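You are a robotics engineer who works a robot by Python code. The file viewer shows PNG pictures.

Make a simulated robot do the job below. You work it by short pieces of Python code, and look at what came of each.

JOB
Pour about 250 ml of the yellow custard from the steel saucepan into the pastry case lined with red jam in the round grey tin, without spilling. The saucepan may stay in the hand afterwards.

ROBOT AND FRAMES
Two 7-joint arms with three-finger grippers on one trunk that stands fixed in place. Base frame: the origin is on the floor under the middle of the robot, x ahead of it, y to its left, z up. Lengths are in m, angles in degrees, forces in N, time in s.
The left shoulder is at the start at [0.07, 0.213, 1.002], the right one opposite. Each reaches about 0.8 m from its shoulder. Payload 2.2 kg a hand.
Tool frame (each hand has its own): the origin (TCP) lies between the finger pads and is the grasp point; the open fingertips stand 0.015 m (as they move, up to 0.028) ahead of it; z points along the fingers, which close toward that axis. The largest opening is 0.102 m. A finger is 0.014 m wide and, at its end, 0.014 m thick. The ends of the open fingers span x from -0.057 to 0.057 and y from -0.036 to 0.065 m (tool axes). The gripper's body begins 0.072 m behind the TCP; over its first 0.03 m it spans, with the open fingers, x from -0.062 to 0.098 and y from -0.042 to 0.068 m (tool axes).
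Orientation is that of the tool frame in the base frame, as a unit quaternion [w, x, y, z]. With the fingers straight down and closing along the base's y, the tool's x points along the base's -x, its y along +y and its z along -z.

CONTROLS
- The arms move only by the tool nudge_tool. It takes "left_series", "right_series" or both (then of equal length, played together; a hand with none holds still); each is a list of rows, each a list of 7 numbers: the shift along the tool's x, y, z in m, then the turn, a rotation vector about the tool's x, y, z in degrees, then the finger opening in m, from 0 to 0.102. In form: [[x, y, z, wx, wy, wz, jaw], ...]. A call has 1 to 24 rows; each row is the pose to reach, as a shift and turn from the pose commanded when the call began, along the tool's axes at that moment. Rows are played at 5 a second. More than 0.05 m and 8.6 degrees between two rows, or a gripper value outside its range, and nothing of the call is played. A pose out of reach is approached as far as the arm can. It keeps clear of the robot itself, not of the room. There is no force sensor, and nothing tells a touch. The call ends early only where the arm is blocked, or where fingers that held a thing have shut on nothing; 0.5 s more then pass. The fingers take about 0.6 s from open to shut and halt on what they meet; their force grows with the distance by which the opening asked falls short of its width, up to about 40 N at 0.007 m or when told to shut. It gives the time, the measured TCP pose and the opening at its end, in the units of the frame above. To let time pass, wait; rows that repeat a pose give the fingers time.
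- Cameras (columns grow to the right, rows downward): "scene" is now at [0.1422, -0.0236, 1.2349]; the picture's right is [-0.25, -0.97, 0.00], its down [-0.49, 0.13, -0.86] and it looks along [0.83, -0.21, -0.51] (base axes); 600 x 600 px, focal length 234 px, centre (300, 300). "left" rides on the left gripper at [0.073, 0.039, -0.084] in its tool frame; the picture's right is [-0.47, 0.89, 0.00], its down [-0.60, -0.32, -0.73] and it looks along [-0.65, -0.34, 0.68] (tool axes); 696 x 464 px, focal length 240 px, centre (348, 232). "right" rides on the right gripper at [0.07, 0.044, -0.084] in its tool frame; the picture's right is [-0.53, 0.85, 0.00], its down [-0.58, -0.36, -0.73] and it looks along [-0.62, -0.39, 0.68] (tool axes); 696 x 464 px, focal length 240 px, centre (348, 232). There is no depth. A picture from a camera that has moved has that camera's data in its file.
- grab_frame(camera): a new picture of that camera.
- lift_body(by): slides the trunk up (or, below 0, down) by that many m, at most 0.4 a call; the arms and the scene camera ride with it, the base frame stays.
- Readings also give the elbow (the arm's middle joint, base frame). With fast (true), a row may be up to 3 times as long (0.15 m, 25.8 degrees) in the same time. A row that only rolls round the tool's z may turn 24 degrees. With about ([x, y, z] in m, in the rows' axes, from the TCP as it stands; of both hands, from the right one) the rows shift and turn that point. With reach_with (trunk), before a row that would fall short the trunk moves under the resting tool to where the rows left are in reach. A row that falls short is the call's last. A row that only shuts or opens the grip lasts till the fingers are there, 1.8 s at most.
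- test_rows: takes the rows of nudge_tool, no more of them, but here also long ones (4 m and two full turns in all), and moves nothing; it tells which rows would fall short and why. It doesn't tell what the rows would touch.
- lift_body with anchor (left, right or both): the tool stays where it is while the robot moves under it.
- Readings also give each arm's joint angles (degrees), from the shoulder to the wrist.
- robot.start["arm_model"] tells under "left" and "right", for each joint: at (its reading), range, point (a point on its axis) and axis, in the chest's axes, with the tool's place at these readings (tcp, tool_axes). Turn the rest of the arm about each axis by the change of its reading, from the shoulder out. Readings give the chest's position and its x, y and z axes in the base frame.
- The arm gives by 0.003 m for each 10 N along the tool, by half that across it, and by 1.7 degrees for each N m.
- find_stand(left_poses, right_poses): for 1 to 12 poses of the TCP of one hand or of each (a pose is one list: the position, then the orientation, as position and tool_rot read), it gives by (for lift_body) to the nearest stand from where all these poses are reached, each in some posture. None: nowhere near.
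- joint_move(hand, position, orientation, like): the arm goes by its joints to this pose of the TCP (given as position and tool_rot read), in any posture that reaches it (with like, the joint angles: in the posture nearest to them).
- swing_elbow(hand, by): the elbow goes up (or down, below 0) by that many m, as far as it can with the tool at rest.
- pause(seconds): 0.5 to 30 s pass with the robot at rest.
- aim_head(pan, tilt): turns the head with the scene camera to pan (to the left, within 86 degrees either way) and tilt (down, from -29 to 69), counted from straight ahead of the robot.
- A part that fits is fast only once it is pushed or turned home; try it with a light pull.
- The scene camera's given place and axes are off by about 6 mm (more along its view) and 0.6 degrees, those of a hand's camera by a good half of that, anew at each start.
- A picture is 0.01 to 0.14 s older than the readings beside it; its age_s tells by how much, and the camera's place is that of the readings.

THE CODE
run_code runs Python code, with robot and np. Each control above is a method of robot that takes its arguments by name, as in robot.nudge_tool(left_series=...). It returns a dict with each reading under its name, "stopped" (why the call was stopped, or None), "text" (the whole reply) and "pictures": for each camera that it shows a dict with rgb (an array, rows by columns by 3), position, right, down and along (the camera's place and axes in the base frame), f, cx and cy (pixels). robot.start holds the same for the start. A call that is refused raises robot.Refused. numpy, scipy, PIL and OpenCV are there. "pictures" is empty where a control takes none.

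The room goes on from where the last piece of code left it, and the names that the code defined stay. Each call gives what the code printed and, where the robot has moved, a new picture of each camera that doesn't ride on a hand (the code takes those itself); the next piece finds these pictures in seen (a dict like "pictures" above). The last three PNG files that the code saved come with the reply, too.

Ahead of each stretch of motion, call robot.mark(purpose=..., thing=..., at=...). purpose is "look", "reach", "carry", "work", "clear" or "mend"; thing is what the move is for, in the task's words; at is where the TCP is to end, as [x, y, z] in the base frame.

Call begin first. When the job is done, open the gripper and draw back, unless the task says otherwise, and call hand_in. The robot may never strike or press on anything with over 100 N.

Request:
begin()

```text
The code runs in /workdir/runs/start0.
t: 0.0
left_position: [0.4642, 0.1096, 1.173]
left_tool_rot: [0.001, -0.001, 1.0, 0.0]
left_gripper_width: 0.1003
left_joint angles: [146.6, 6.6, -125.6, 44.1, -33.9, 115.2, -147.9]
left_elbow: [0.251, 0.2249, 1.2477]
right_position: [0.4128, -0.2392, 1.1973]
right_tool_rot: [0.0, 0.0, 1.0, 0.001]
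right_gripper_width: 0.0995
right_joint angles: [162.7, 20.3, -144.6, 58.4, -29.1, 115.2, -161.8]
right_elbow: [0.1787, -0.3045, 1.2687]
trunk travel left (down, up): [-0.54, 0.4]
chest position: [0.0001, -0.0002, 1.0037]
chest axes: [[1.0, 0.0004, 0.0], [-0.0004, 1.0, 0.0], [0.0, 0.0, 1.0]]
head pan, tilt: [-14.3, 30.6]
at 0 s; pictures: scene
```

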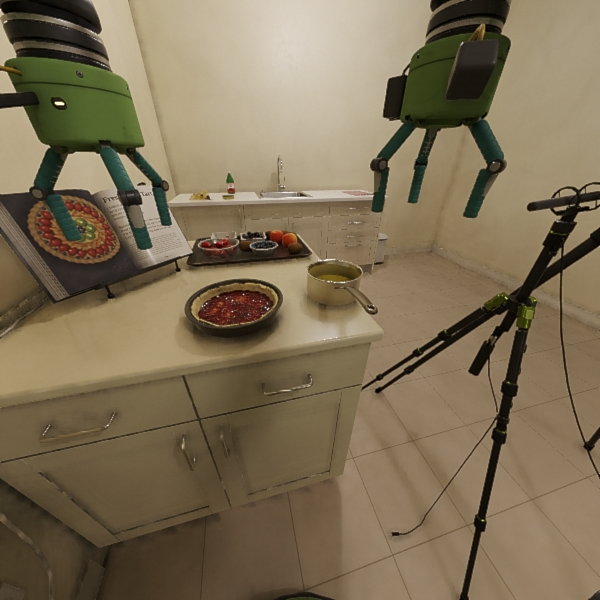

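```python
from PIL import Image
import json
print(robot.start.keys())
print(robot.start['arm_model'])
P={}
for c in ['scene','left','right']:
    r=robot.grab_frame(camera=c)
    p=r['pictures'][c]; P[c]=p
    print(c,{k:v for k,v in p.items() if k!='rgb'})
    im=Image.fromarray(p['rgb'])
    if c=='scene':
        im=im.crop((160,200,400,360)).resize((1440,960),Image.LANCZOS)
    else: im=im.resize((1392,928),Image.LANCZOS)
    im.save(c+'0.png')
```

```text
dict_keys(['stopped', 'text', 't', 'left_position', 'left_tool_rot', 'left_gripper_width', 'left_joint angles', 'left_elbow', 'right_position', 'right_tool_rot', 'right_gripper_width', 'right_joint angles', 'right_elbow', 'trunk travel left (down, up)', 'chest position', 'chest axes', 'head pan, tilt', 'pictures', 'arm_model'])
{'left': {'at': [146.56, 6.61, -125.58, 44.1, -33.88, 115.16, -147.92], 'range': [[-66.0, 170.0], [-23.0, 147.0], [-147.0, 147.0], [2.0, 144.0], [-164.0, 164.0], [-115.0, 115.0], [-172.0, 172.0]], 'point': [[0.07, 0.1462, 0.0], [0.07, 0.2133, 0.0], [0.1195, 0.2237, 0.075], [0.2505, 0.2248, 0.243], [0.3187, 0.201, 0.3026], [0.4639, 0.1102, 0.3833], [0.464, 0.1101, 0.3283]], 'axis': [[0.0, -1.0, 0.0], [-0.8344, 0.0, 0.5511], [-0.5474, -0.115, -0.8289], [0.6418, 0.578, -0.5041], [-0.7669, 0.4797, -0.4264], [0.5302, 0.8478, 0.0002], [-0.0012, 0.0006, 1.0]], 'slides': [False, False, False, False, False, False, False], 'tcp': [0.4642, 0.11, 0.1698], 'tool_axes': [[-1.0, -0.001, -0.0012], [-0.001, 1.0, -0.0006], [0.0012, -0.0006, -1.0]]}, 'right': {'at': [162.66, 20.27, -144.6, 58.39, -29.15, 115.16, -161.75], 'range': [[-66.0, 170.0], [-23.0, 147.0], [-147.0, 147.0], [2.0, 144.0], [-164.0, 164.0], [-115.0, 115.0], [-172.0, 172.0]], 'point': [[0.07, -0.1462, 0.0], [0.07, -0.2133, 0.0], [0.0953, -0.2446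, 0.081], [0.1784, -0.3022, 0.2686], [0.2493, -0.2938, 0.3292], [0.4121, -0.2406, 0.4097], [0.4121, -0.2405, 0.3547]], 'axis': [[0.0, -1.0, 0.0], [0.9545, 0.0, -0.2981], [0.2797, -0.3465, 0.8954], [-0.4688, 0.7646, 0.4423], [0.8601, 0.2812, 0.4255], [-0.3115, 0.9502, 0.0018], [-0.0002, 0.0018, -1.0]], 'slides': [False, False, False, False, False, False, False], 'tcp': [0.4121, -0.2402, 0.1962], 'tool_axes': [[-1.0, 0.0017, 0.0002], [0.0017, 1.0, 0.0018], [-0.0002, 0.0018, -1.0]]}}
scene {'position': array([ 0.1422, -0.0236,  1.2349]), 'right': array([-0.2475, -0.9689,  0.    ]), 'down': array([-0.4935,  0.126 , -0.8606]), 'along': array([ 0.8338, -0.213 , -0.5093]), 'f': 234.0, 'cx': 300.0, 'cy': 300.0, 'age_s': 0.125}
left {'position': array([0.392 , 0.1488, 1.2564]), 'right': array([ 4.645e-01,  8.856e-01, -3.000e-04]), 'down': array([ 0.6042, -0.3167,  0.7312]), 'along': array([ 0.6475, -0.3397, -0.6822]), 'f': 239.5, 'cx': 348.0, 'cy': 232.0, 'age_s': 0.108}
right {'position': array([ 0.342 , -0.1953,  1.2822]), 'right': array([0.5368, 0.8437, 0.0016]), 'down': array([ 0.5755, -0.3675,  0.7305]), 'along': array([ 0.6169, -0.3912, -0.6829]), 'f': 239.5, 'cx': 348.0, 'cy': 232.0, 'age_s': 0.107}
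at 0 s; pictures: scene0.png, left0.png, right0.png
```

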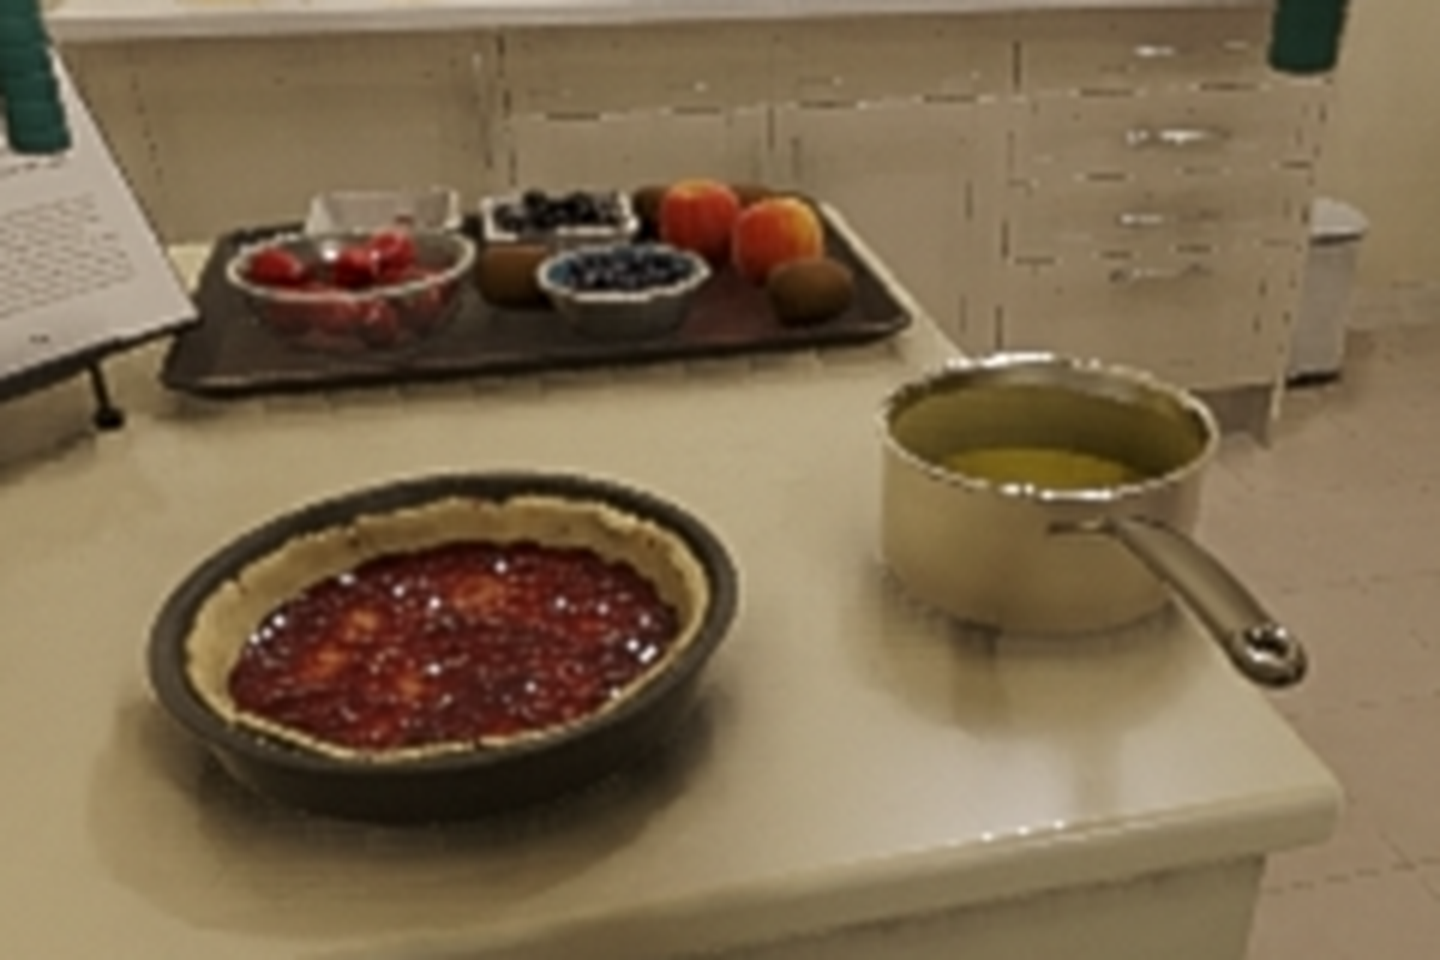

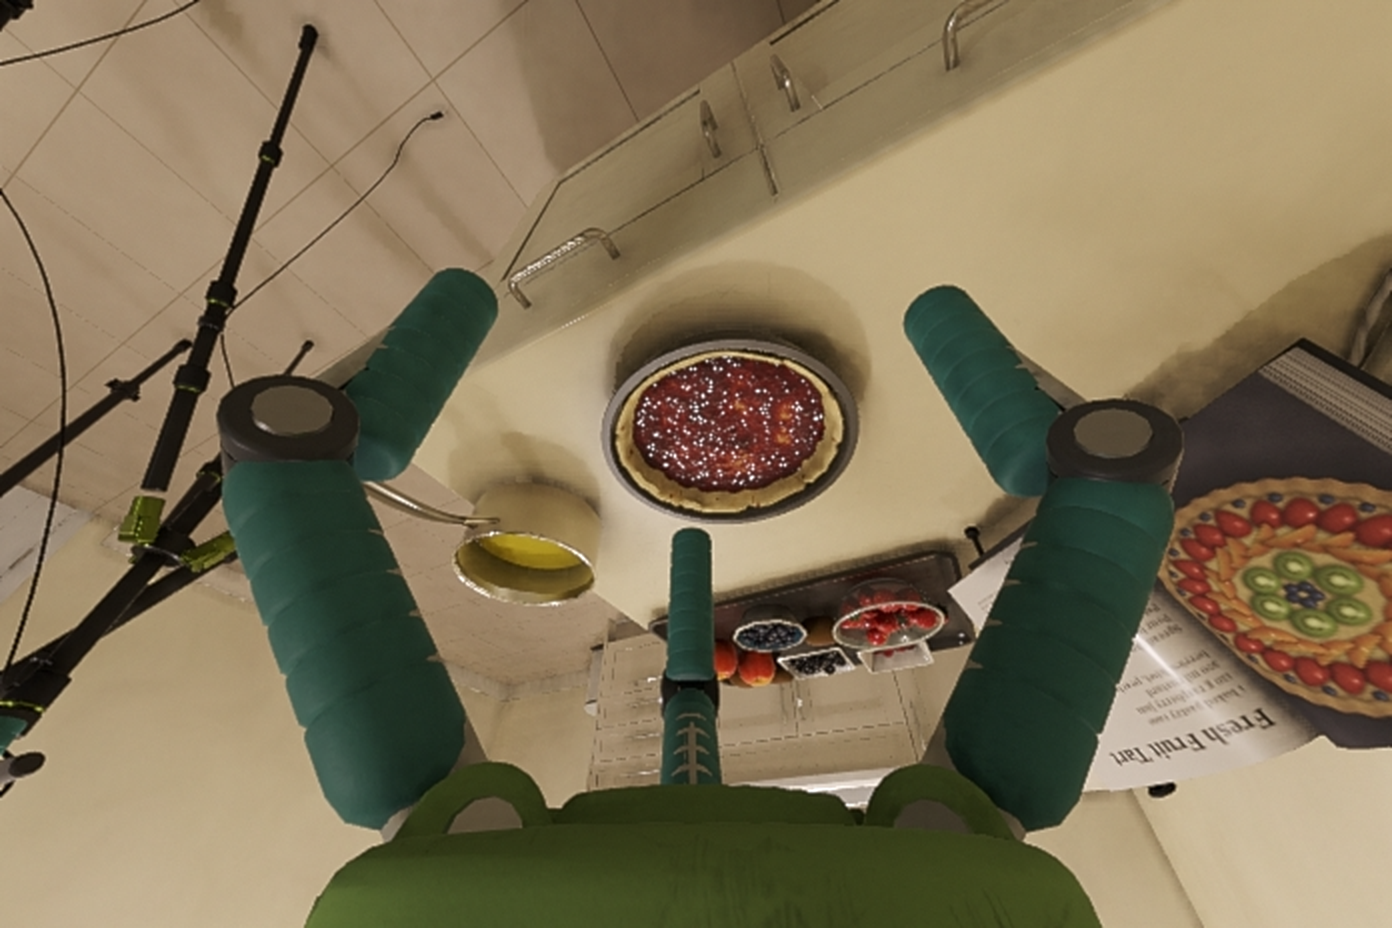

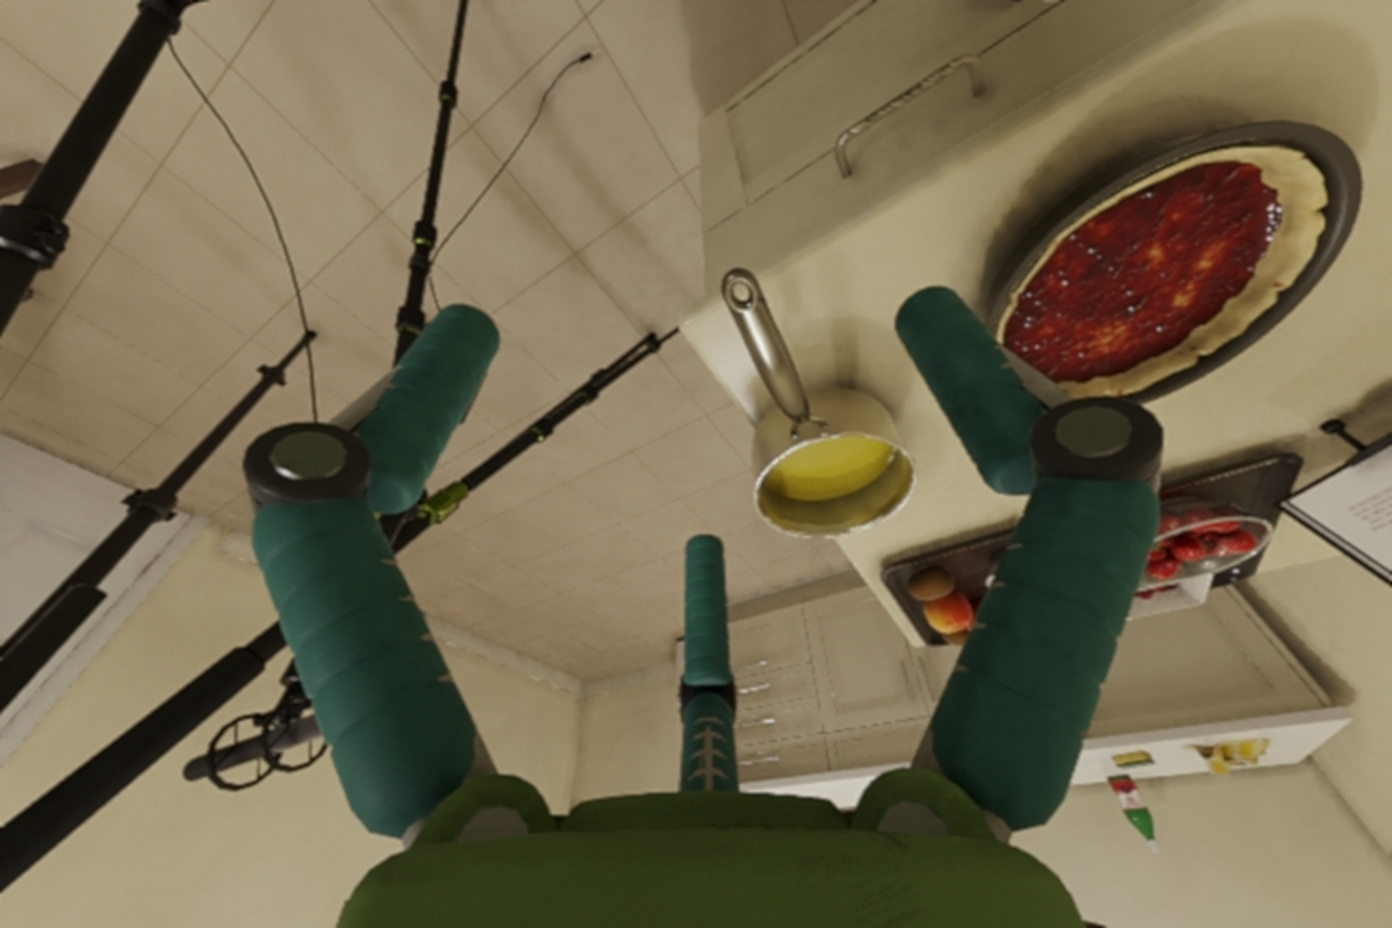

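```python
from PIL import ImageDraw
from scipy.spatial.transform import Rotation as Rot
from scipy.optimize import least_squares
def ray(p,u,v):
    d=p['along']+p['right']*(u-p['cx'])/p['f']+p['down']*(v-p['cy'])/p['f']
    return np.array(p['position']),d/np.linalg.norm(d)
def proj(p,X):
    X=np.atleast_2d(X)-p['position']
    z=X@p['along']
    return np.stack([p['cx']+p['f']*(X@p['right'])/z,p['cy']+p['f']*(X@p['down'])/z],-1)
def tri(obs):
    A=np.zeros((3,3));b=np.zeros(3)
    for p,u,v in obs:
        o,d=ray(p,u,v);M=np.eye(3)-np.outer(d,d);A+=M;b+=M@o
    X=np.linalg.solve(A,b)
    return X,[np.round(proj(p,X)[0]-[u,v],1) for p,u,v in obs]
def onz(p,u,v,z):
    o,d=ray(p,u,v);return o+d*(z-o[2])/d[2]
def zoom(p,box,s,name,curves=(),grid=10):
    im=Image.fromarray(p['rgb']).crop(box).resize(((box[2]-box[0])*s,(box[3]-box[1])*s),Image.BICUBIC)
    d=ImageDraw.Draw(im)
    if grid:
        for u in range((box[0]//grid+1)*grid,box[2],grid):
            d.line([((u-box[0])*s,0),((u-box[0])*s,8)],fill=(0,255,255));d.text(((u-box[0])*s+2,8),str(u),fill=(0,255,255))
        for v in range((box[1]//grid+1)*grid,box[3],grid):
            d.line([(0,(v-box[1])*s),(8,(v-box[1])*s)],fill=(0,255,255));d.text((10,(v-box[1])*s-4),str(v),fill=(0,255,255))
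    cols=[(255,0,0),(0,255,0),(0,120,255),(255,0,255),(0,255,255),(255,255,255)]
    for i,c in enumerate(curves):
        q=(proj(p,c)-box[:2])*s
        for x,y in q: d.ellipse([x-1.2,y-1.2,x+1.2,y+1.2],fill=cols[i%6])
    im.save(name)
zoom(P['scene'],(295,250,395,325),12,'a.png')
zoom(P['left'],(175,225,315,315),10,'b.png')
zoom(P['right'],(345,125,475,280),8,'c.png')
```

```text
at 0 s; pictures: a.png, b.png, c.png
```

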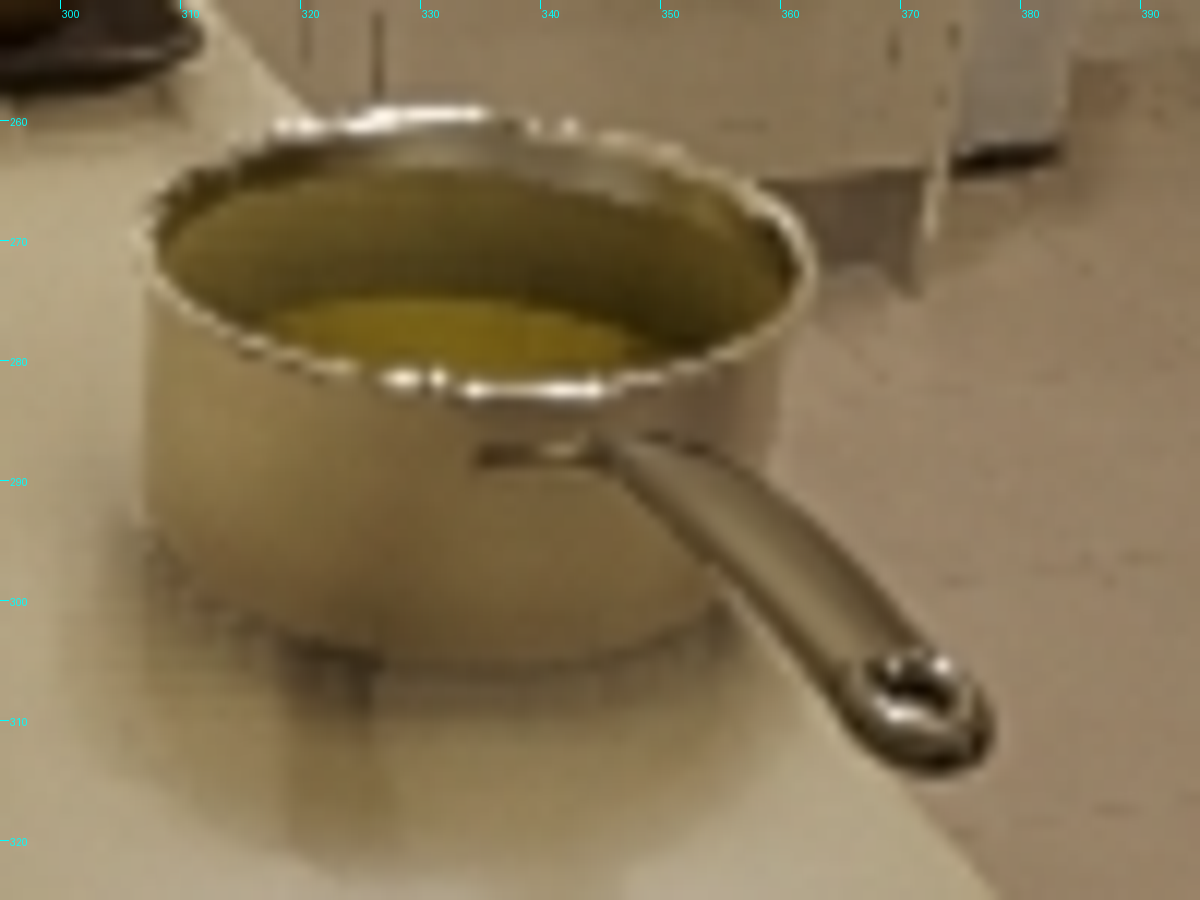

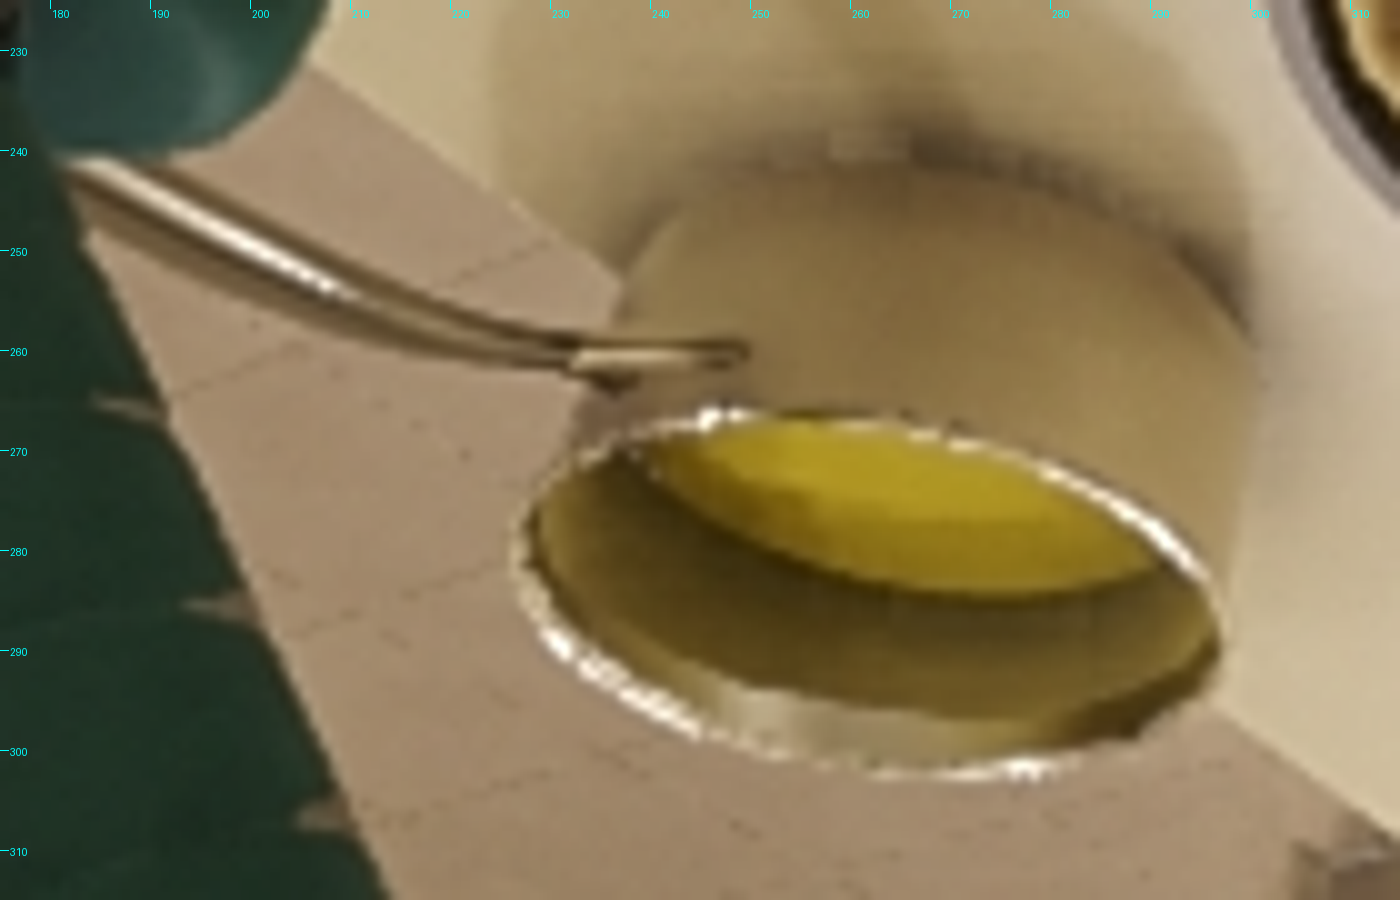

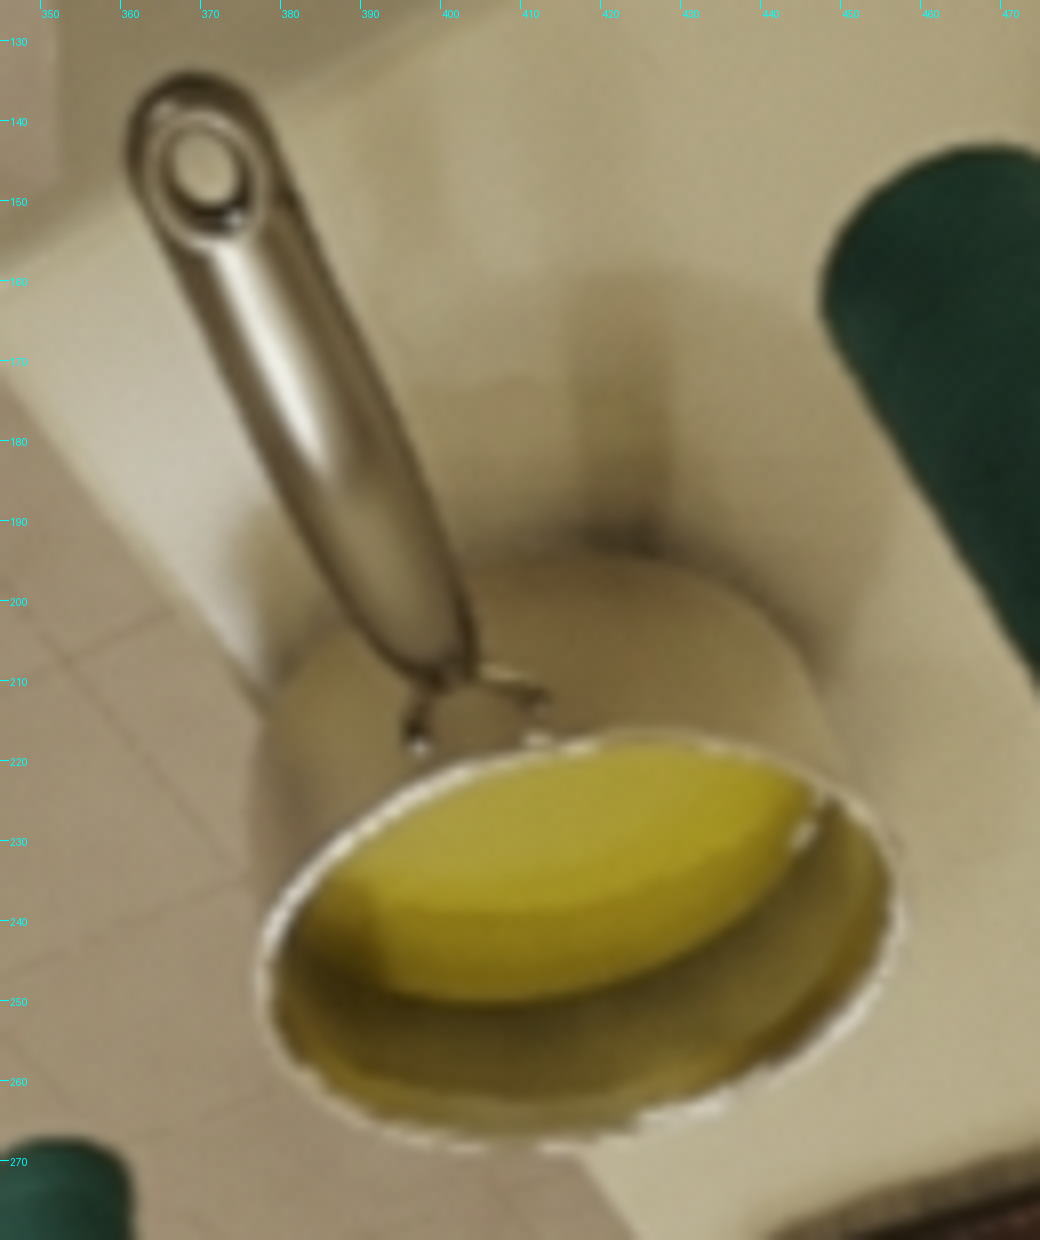

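```python
def px(pts,box,s): return np.array(pts,float)/s+box[:2]
bS=(295,250,395,325);bL=(175,225,315,315);bR=(345,125,475,280)
rim={'scene':px([(146,240),(190,182),(290,128),(400,116),(480,114),(570,127),(680,157),(770,205),(810,260),(780,318),(700,362),(590,388),(480,390),(400,380),(255,345),(180,295)],bS,12),
'left':px([(520,550),(545,490),(610,450),(715,417),(830,415),(950,435),(1060,477),(1150,525),(1205,590),(1222,650),(1190,705),(1110,752),(1025,770),(900,772),(780,755),(670,720),(560,645)],bL,10),
'right':px([(262,975),(285,905),(360,830),(450,775),(560,745),(660,735),(770,757),(860,820),(900,905),(870,990),(790,1060),(700,1110),(580,1142),(470,1145),(370,1120),(295,1060)],bR,8)}
def fitcirc(obs,x0,fixr=None,fixz=None):
    def res(x):
        o=[]
        for p,pts in obs:
            for u,v in pts:
                X=onz(p,u,v,x[2]); o.append(np.hypot(*(X[:2]-x[:2]))-x[3])
        return np.array(o)
    r=least_squares(res,x0);return r.x,res(r.x).std()
def circ(c,r,n=90,R=np.eye(3)):
    a=np.linspace(0,2*np.pi,n);return np.array(c)+np.stack([r*np.cos(a),r*np.sin(a),0*a],1)@R.T
x,s=fitcirc([(P[c],rim[c]) for c in rim],[.7,-.25,.95,.08]);print(x,s);rimfit=x
for pair in [('scene','left'),('left','right'),('scene','right')]:
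    print(pair,fitcirc([(P[c],rim[c]) for c in pair],[.7,-.25,.95,.08]))
print('hole',tri([(P['scene'],*px([908,688],bS,12)),(P['right'],*px([205,175],bR,8))]))
print('root',tri([(P['scene'],*px([612,447],bS,12)),(P['right'],*px([450,682],bR,8)),(P['left'],*px([570,358],bL,10))]))
zoom(P['scene'],(175,265,295,345),11,'a.png')
zoom(P['left'],(290,155,440,275),9,'b.png')
zoom(P['right'],(480,50,690,210),6,'c.png')
```

```text
[ 0.75985105 -0.28600634  0.94942204  0.08503348] 0.002537417330964916
('scene', 'left') (array([ 0.76533707, -0.29076001,  0.94621221,  0.08620903]), np.float64(0.0024518807406060565))
('left', 'right') (array([ 0.75998353, -0.28402065,  0.94948987,  0.08476036]), np.float64(0.001286559726543972))
('scene', 'right') (array([ 0.75460518, -0.28531163,  0.95223197,  0.08409101]), np.float64(0.0024578655452347333))
hole (array([ 0.48500176, -0.2528609 ,  0.98872253]), [array([-0.8, -0.3]), array([-1.3, -0.3])])
root (array([ 0.64990061, -0.27503166,  0.94561989]), [array([-1.8,  0.3]), array([-1.5,  0.8]), array([-1., -0.])])
at 0 s; pictures: a.png, b.png, c.png
```

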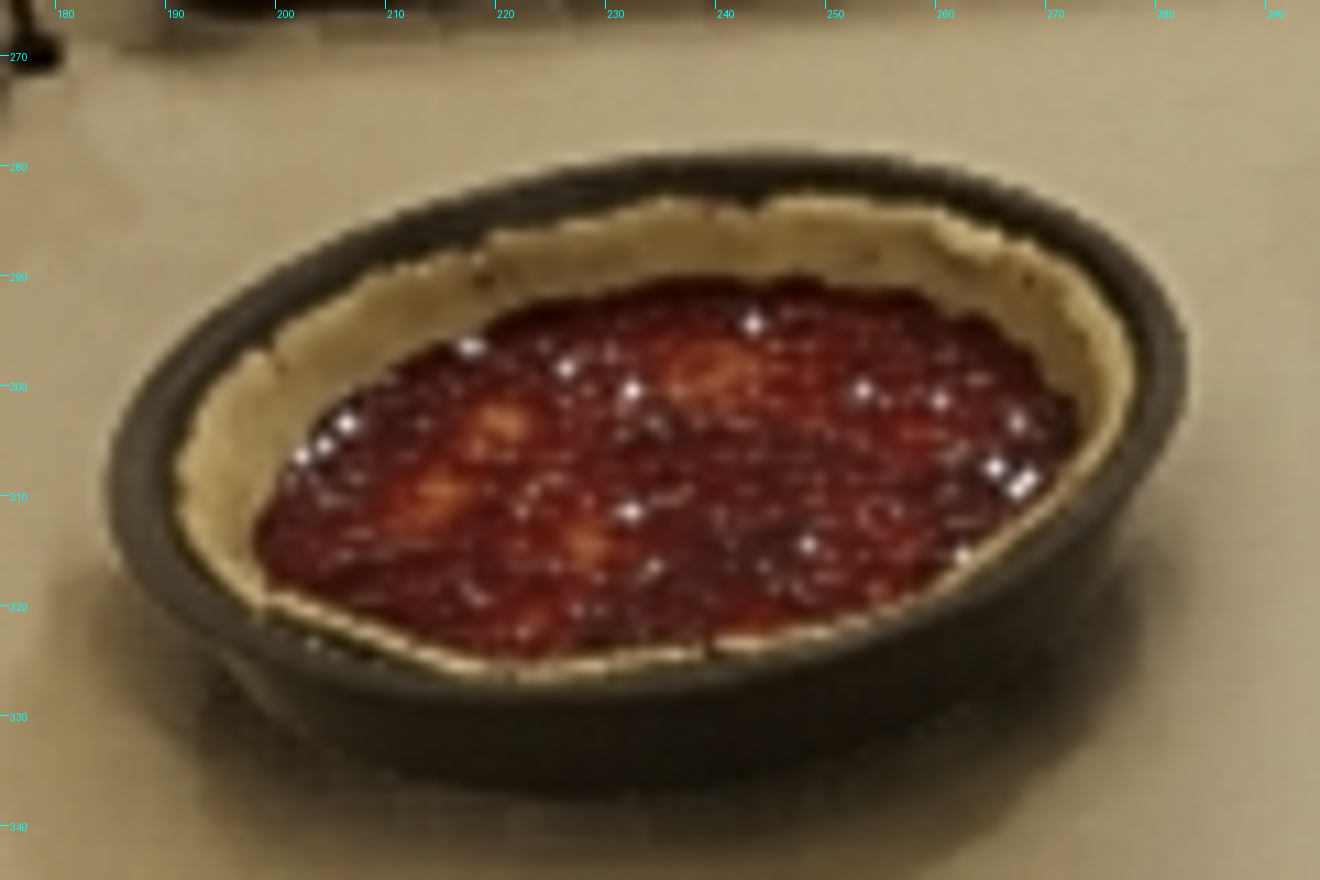

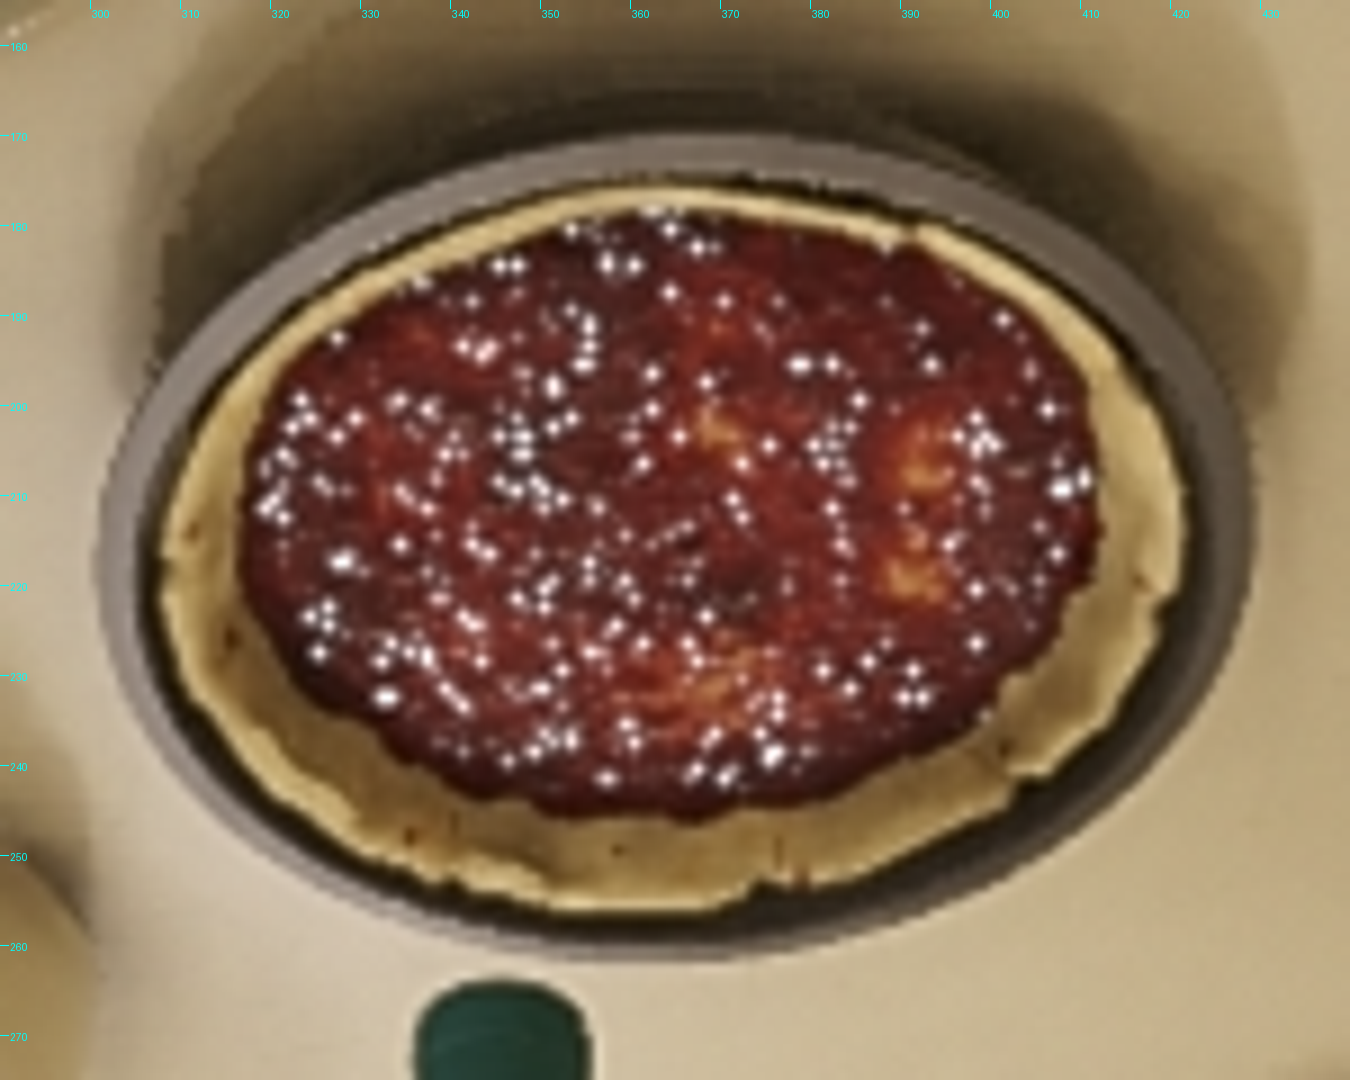

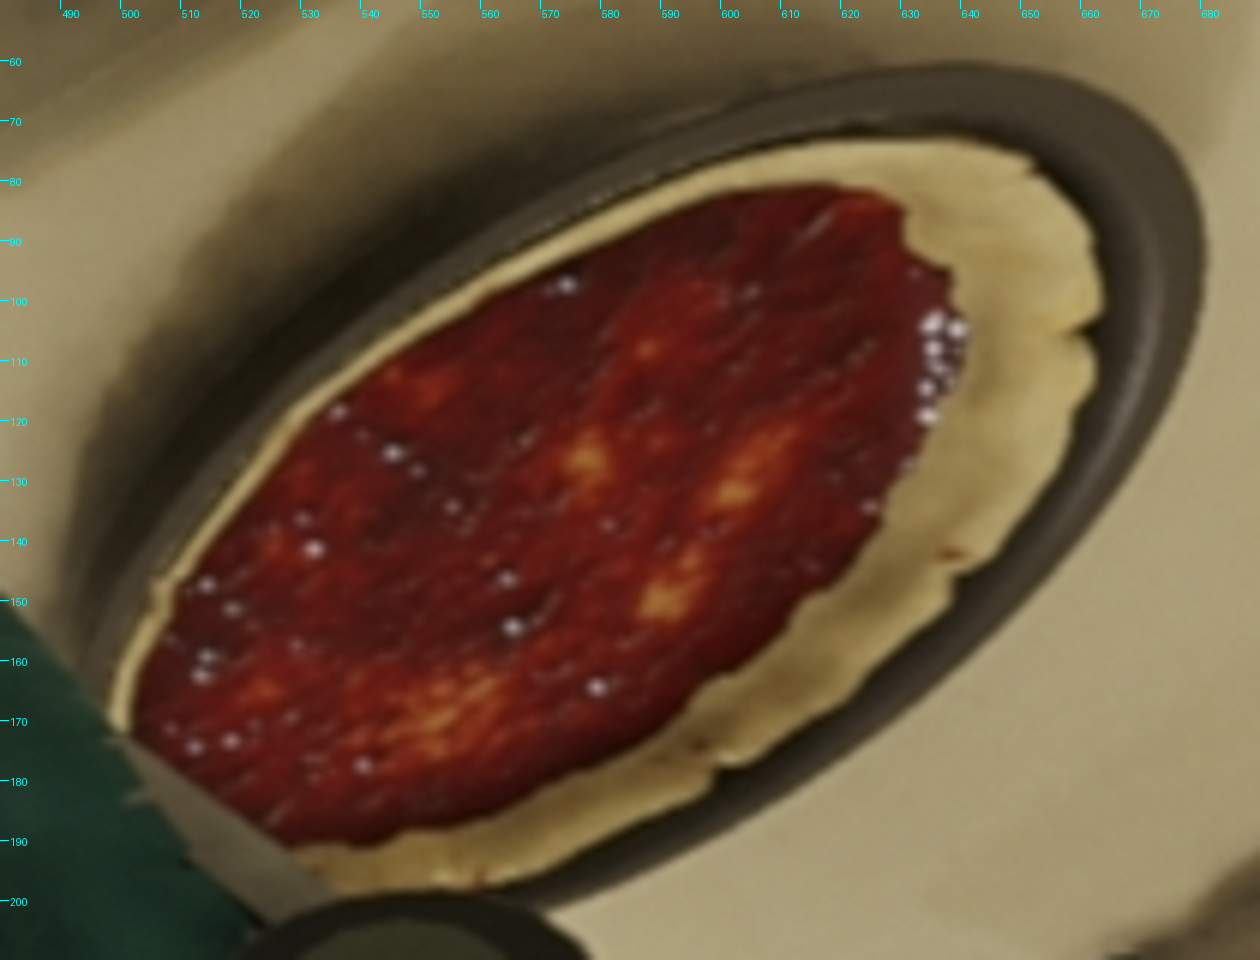

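```python
tS=(175,265,295,345);tL=(290,155,440,275);tR=(480,50,690,210)
tin={'scene':px([(105,490),(150,385),(290,265),(480,185),(740,148),(950,170),(1110,245),(1188,365),(1140,490)],tS,11),
'left':px([(95,570),(150,395),(300,250),(480,162),(690,130),(900,155),(1100,250),(1220,390),(1257,520),(1210,710),(1080,850),(880,937),(660,962),(450,935),(260,840),(140,710)],tL,9),
'right':px([(400,305),(600,175),(780,95),(960,62),(1100,90),(1185,175),(1207,280),(1160,450),(1040,605),(860,755),(680,862),(580,905)],tR,6)}
pts={}
def add(n,s,l,r,B=(tS,tL,tR),S=(11,9,6)):
    pts[n]={c:px(q,b,sc) for c,q,b,sc in zip(['scene','left','right'],(s,l,r),B,S) if q is not None}
add('A',(590,545),(715,430),(585,458));add('B',(505,420),(912,580),(662,603));add('C',(440,492),(925,470),(733,490))
add('D',(485,278),(1005,747),(703,745));add('E',(712,207),(802,880),(480,880));add('F',(278,368),(1143,585),(950,555))
add('hole',(908,688),None,(205,175),(bS,bL,bR),(12,10,8));add('root',(612,447),(570,358),(450,682),(bS,bL,bR),(12,10,8))
Z=((0,0),)*3
add('plug',(395.5,534),(436,116),(587,57),Z,(1,2,2))
def corr(p,x):
    q=dict(p);R=Rot.from_rotvec(x[3:]).as_matrix()
    q['position']=p['position']+x[:3]
    for k in ['right','down','along']: q[k]=R@p[k]
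    return q
names=list(pts)
def cres(p,pp,c):
    C=proj(p,circ(c[:3],c[3],721))
    out=[]
    for q in pp:
        i=np.argmin(((C[:-1]-q)**2).sum(1));t=C[i+1]-C[i];t/=np.linalg.norm(t)
        out.append((q-C[i])@[t[1],-t[0]])
    return out
cams=['scene','left','right']
def res(x):
    o=[];Q={}
    for i,c in enumerate(cams):
        Q[c]=corr(P[c],x[6*i:6*i+6]);k=1 if i==0 else .55
        o+=list(x[6*i:6*i+3]/(.004*k))+list(x[6*i+3:6*i+6]/(np.radians(.4)*k))
    for c in cams:
        o+=list(np.array(cres(Q[c],rim[c],x[18:22]))/.5)+list(np.array(cres(Q[c],tin[c],x[22:26]))/.5)
    for j,n in enumerate(names):
        for c,q in pts[n].items(): o+=list((proj(Q[c],x[26+3*j:29+3*j])[0]-q)/.6)
    return np.array(o)
x0=np.r_[np.zeros(18),rimfit,fitcirc([(P[c],tin[c]) for c in cams],[.7,0,.9,.13])[0],np.concatenate([tri([(P[c],*q) for c,q in pts[n].items()])[0] for n in names])]
r=least_squares(res,x0,x_scale=.01);x=r.x
np.set_printoptions(precision=4,suppress=True,linewidth=150)
print(res(x).std());print(x[:18].reshape(3,6));print('rim',x[18:22],'tin',x[22:26],x0[22:26])
for j,n in enumerate(names):print(n,x[26+3*j:29+3*j])
Q={c:corr(P[c],x[6*i:6*i+6]) for i,c in enumerate(cams)};BA=x.copy()
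cust={'scene':px([(270,315),(330,299),(420,295),(520,303),(600,324),(650,348)],bS,12),
'left':px([(660,485),(720,530),(800,565),(900,591),(1000,598),(1080,590),(1150,570)],bL,10),
'right':px([(400,990),(480,1002),(560,996),(640,972),(720,930),(780,872)],bR,8)}
print('cust',fitcirc([(Q[c],cust[c]) for c in cams],[.76,-.28,.9,.08]))
for R_ in [.078,.080,.082]:
  for c in cams:
    f=lambda z:cres(Q[c],cust[c],[x[18],x[19],z[0],R_])
    rr=least_squares(f,[.9],x_scale=.01);print(R_,c,rr.x,np.std(rr.fun))
```

```text
0.8737838417591255
[[ 0.0002  0.0044  0.0051 -0.0026  0.0106  0.0058]
 [ 0.0013 -0.0008 -0.0018  0.0001  0.0034 -0.0036]
 [-0.0014 -0.0005  0.0002  0.0026  0.0034  0.0042]]
rim [ 0.7557 -0.2816  0.9494  0.0836] tin [0.7133 0.017  0.9119 0.1278] [0.7207 0.015  0.9091 0.1307]
A [0.6904 0.0393 0.8793]
B [0.7563 0.0618 0.8785]
C [0.7255 0.0765 0.8776]
D [0.8048 0.0661 0.8958]
E [0.8218 0.0038 0.9028]
F [0.758  0.1135 0.9018]
hole [ 0.484  -0.2503  0.989 ]
root [ 0.6462 -0.2704  0.9466]
plug [ 0.3437 -0.4515  0.0227]
cust (array([ 0.7563, -0.282 ,  0.8965,  0.0797]), np.float64(0.00154640307905668))
0.078 scene [0.8971] 0.29565657616225033
0.078 left [0.8988] 0.08959416516168718
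0.078 right [0.8983] 0.1461423800493425
0.08 scene [0.896] 0.30763847261726135
0.08 left [0.8975] 0.08020688534272806
0.08 right [0.8965] 0.22140293580288872
0.082 scene [0.895] 0.320742682958937
0.082 left [0.8961] 0.1279242069127549
0.082 right [0.8948] 0.2973085184399486
at 0 s; pictures: none, as the robot has not moved
```

```python
pc=BA[18:21].copy()
bot={'scene':px([(150,540),(215,608),(300,645),(400,660),(500,662),(600,652),(680,625),(715,600)],bS,12),
'left':px([(650,240),(720,178),(800,165),(900,165),(1000,182),(1100,212),(1180,257),(1240,322)],bL,10),
'right':px([(280,690),(330,625),(500,563),(600,555),(680,565),(750,600),(805,655)],bR,8)}
for R_ in [.074,.078,.082]:
  for c in cams:
    f=lambda z:cres(Q[c],bot[c],[pc[0],pc[1],z[0],R_])
    rr=least_squares(f,[.87],x_scale=.01);print(R_,c,rr.x,np.std(rr.fun))
print('foot',tri([(Q['scene'],160+108/6,200+418/6),(Q['left'],972/2,533/2),(Q['right'],1332/2,428/2)]))
print('corner',tri([(Q['scene'],160+1335/6,200+785/6),(Q['right'],682/2,328/2)]))
cv=[circ(pc,.0836),circ([*pc[:2],.897],.08),circ([*pc[:2],.87],.081)]
zoom(Q['scene'],bS,12,'a.png',cv);zoom(Q['left'],bL,10,'b.png',cv);zoom(Q['right'],bR,8,'c.png',cv)
```

```text
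0.074 scene [0.8661] 0.8989890625351626
0.074 left [0.8648] 1.207247400388776
0.074 right [0.8624] 1.869431073142475
0.078 scene [0.8695] 0.6306543052343404
0.078 left [0.8688] 0.6881984562925105
0.078 right [0.8682] 1.1622020776396673
0.082 scene [0.8729] 0.5384435598818033
0.082 left [0.8729] 0.3916383819675838
0.082 right [0.8742] 0.6049269614787705
foot (array([1.0495, 0.2283, 0.8747]), [array([0.7, 0.3]), array([0.4, 0.1]), array([1.1, 0. ])])
corner (array([ 0.5445, -0.3382,  0.8665]), [array([0.4, 0.1]), array([0.5, 0.1])])
at 0 s; pictures: a.png, b.png, c.png
```

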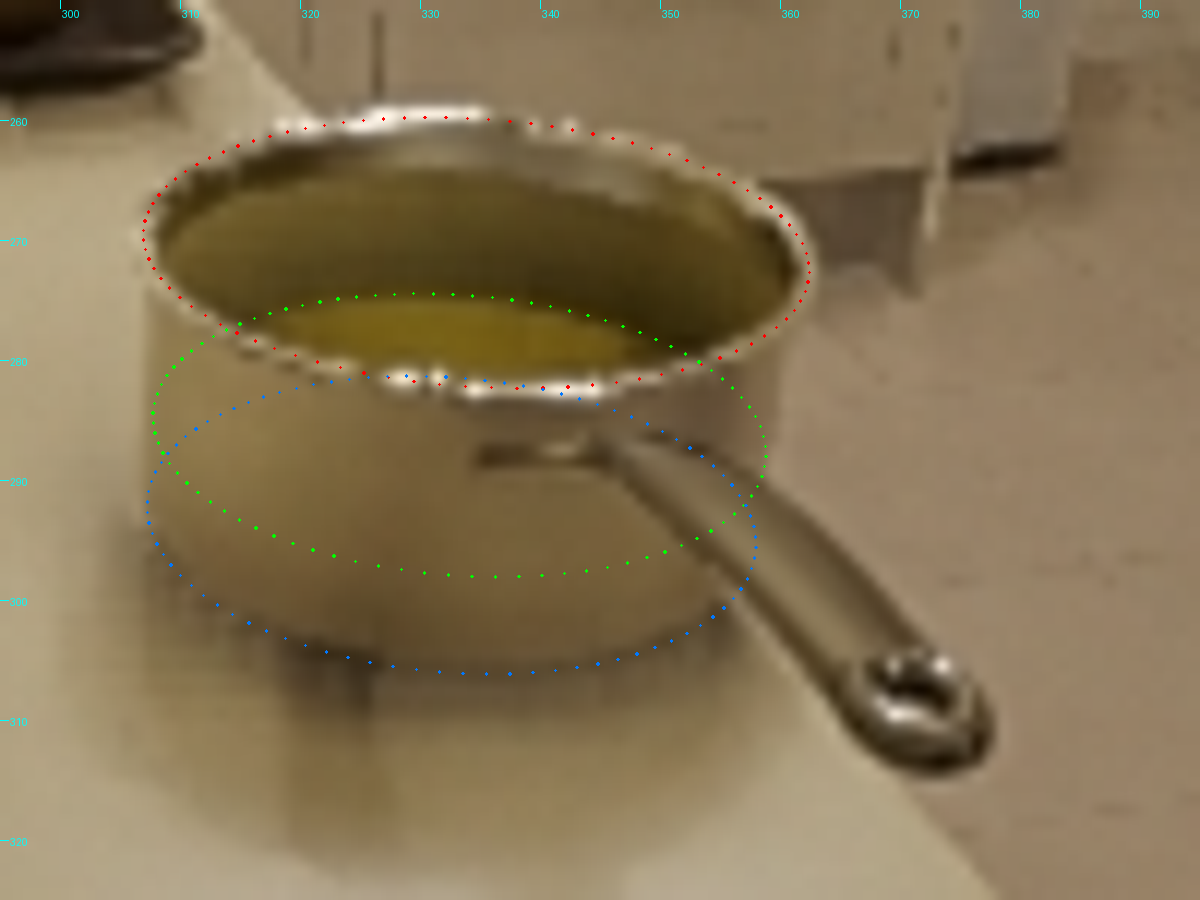

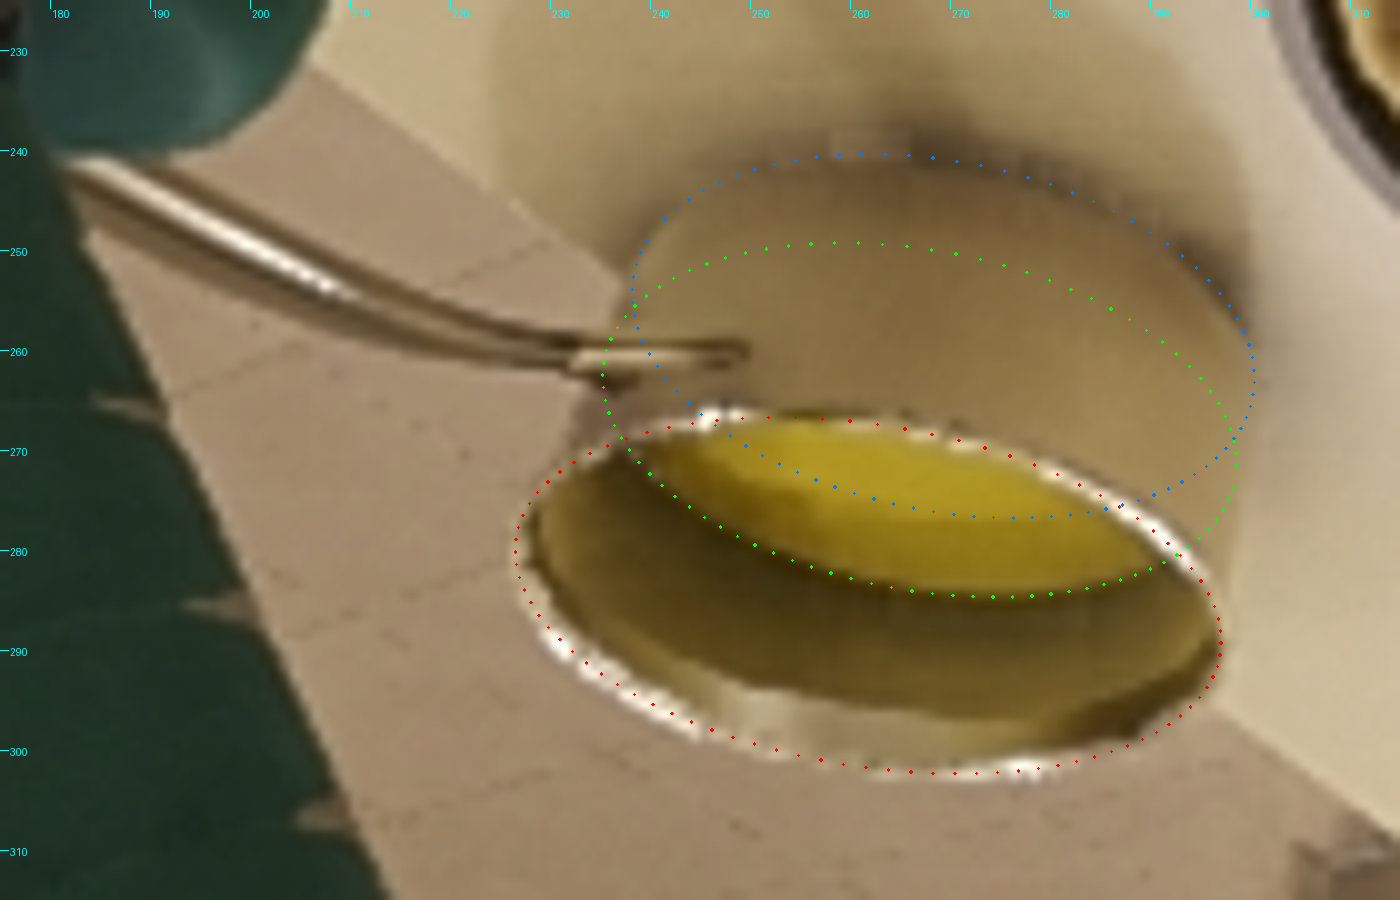

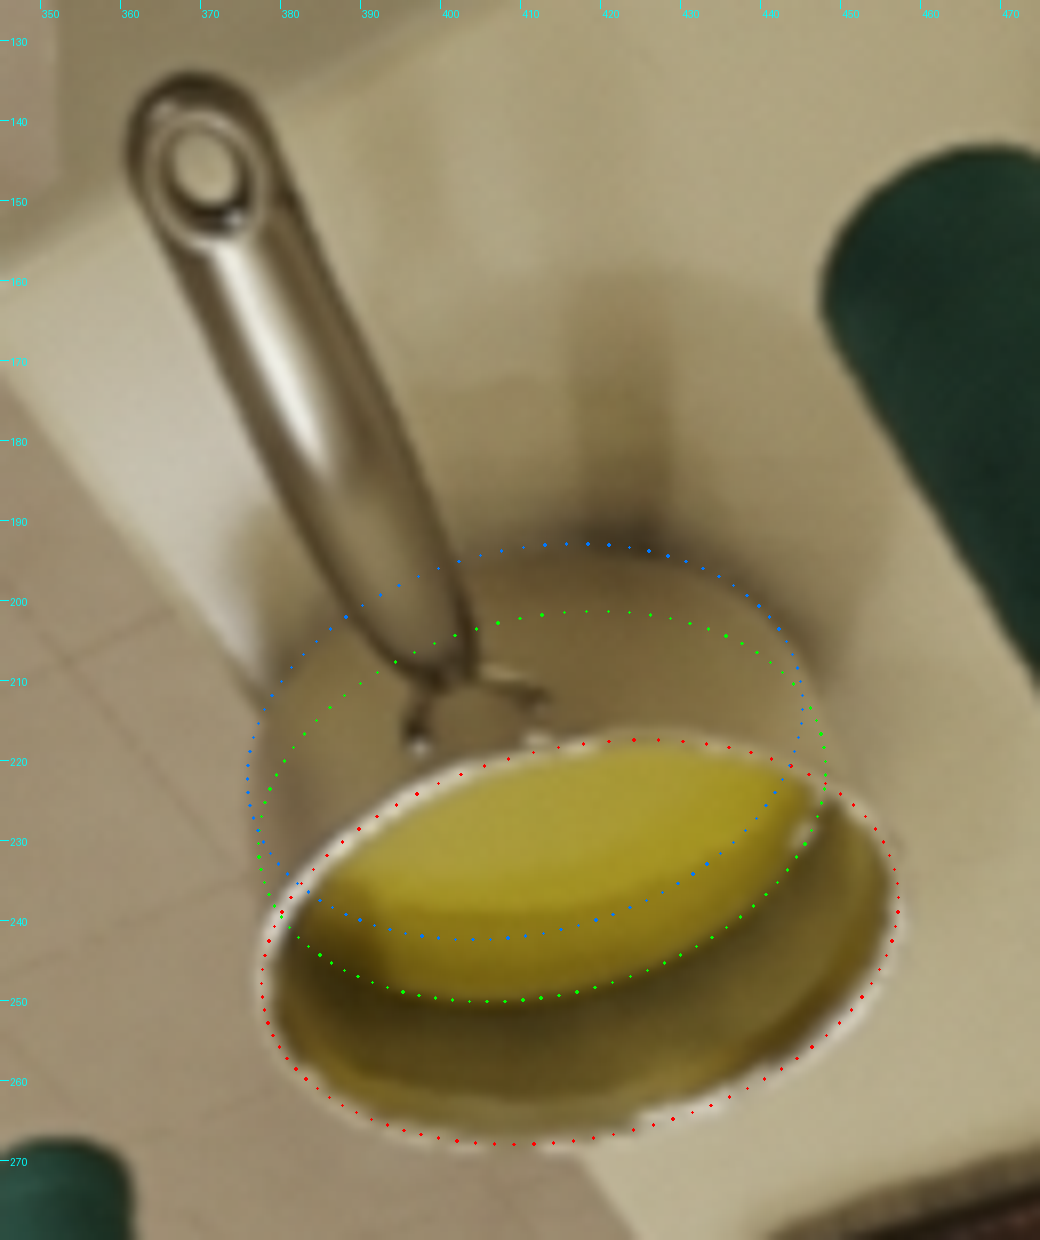

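```python
def q2R(q): return Rot.from_quat([q[1],q[2],q[3],q[0]]).as_matrix()
def R2q(R): q=Rot.from_matrix(R).as_quat();return [float(q[3]),*map(float,q[:3])]
st=robot.start
def tc(side,s=st): return np.array(s[side+'_position']),q2R(s[side+'_tool_rot'])
def gcurves(p,R,r=.058):
    cs=[circ([0,0,-.072],.042,60),circ([0,0,-.102],.042,60)]
    for a in [90,210,330]:
        a=np.radians(a);cs.append(np.array([[r*np.cos(a),r*np.sin(a),z] for z in np.arange(-.035,.0151,.01)]))
    return [c@R.T+p for c in cs]
zoom(Q['scene'],(350,0,530,230),6,'a.png',gcurves(*tc('right')))
zoom(Q['scene'],(0,0,200,260),5,'b.png',gcurves(*tc('left')))
zoom(P['right'],(0,0,696,464),2,'c.png',gcurves(*tc('right')),grid=50)
```

```text
at 0 s; pictures: a.png, b.png, c.png
```

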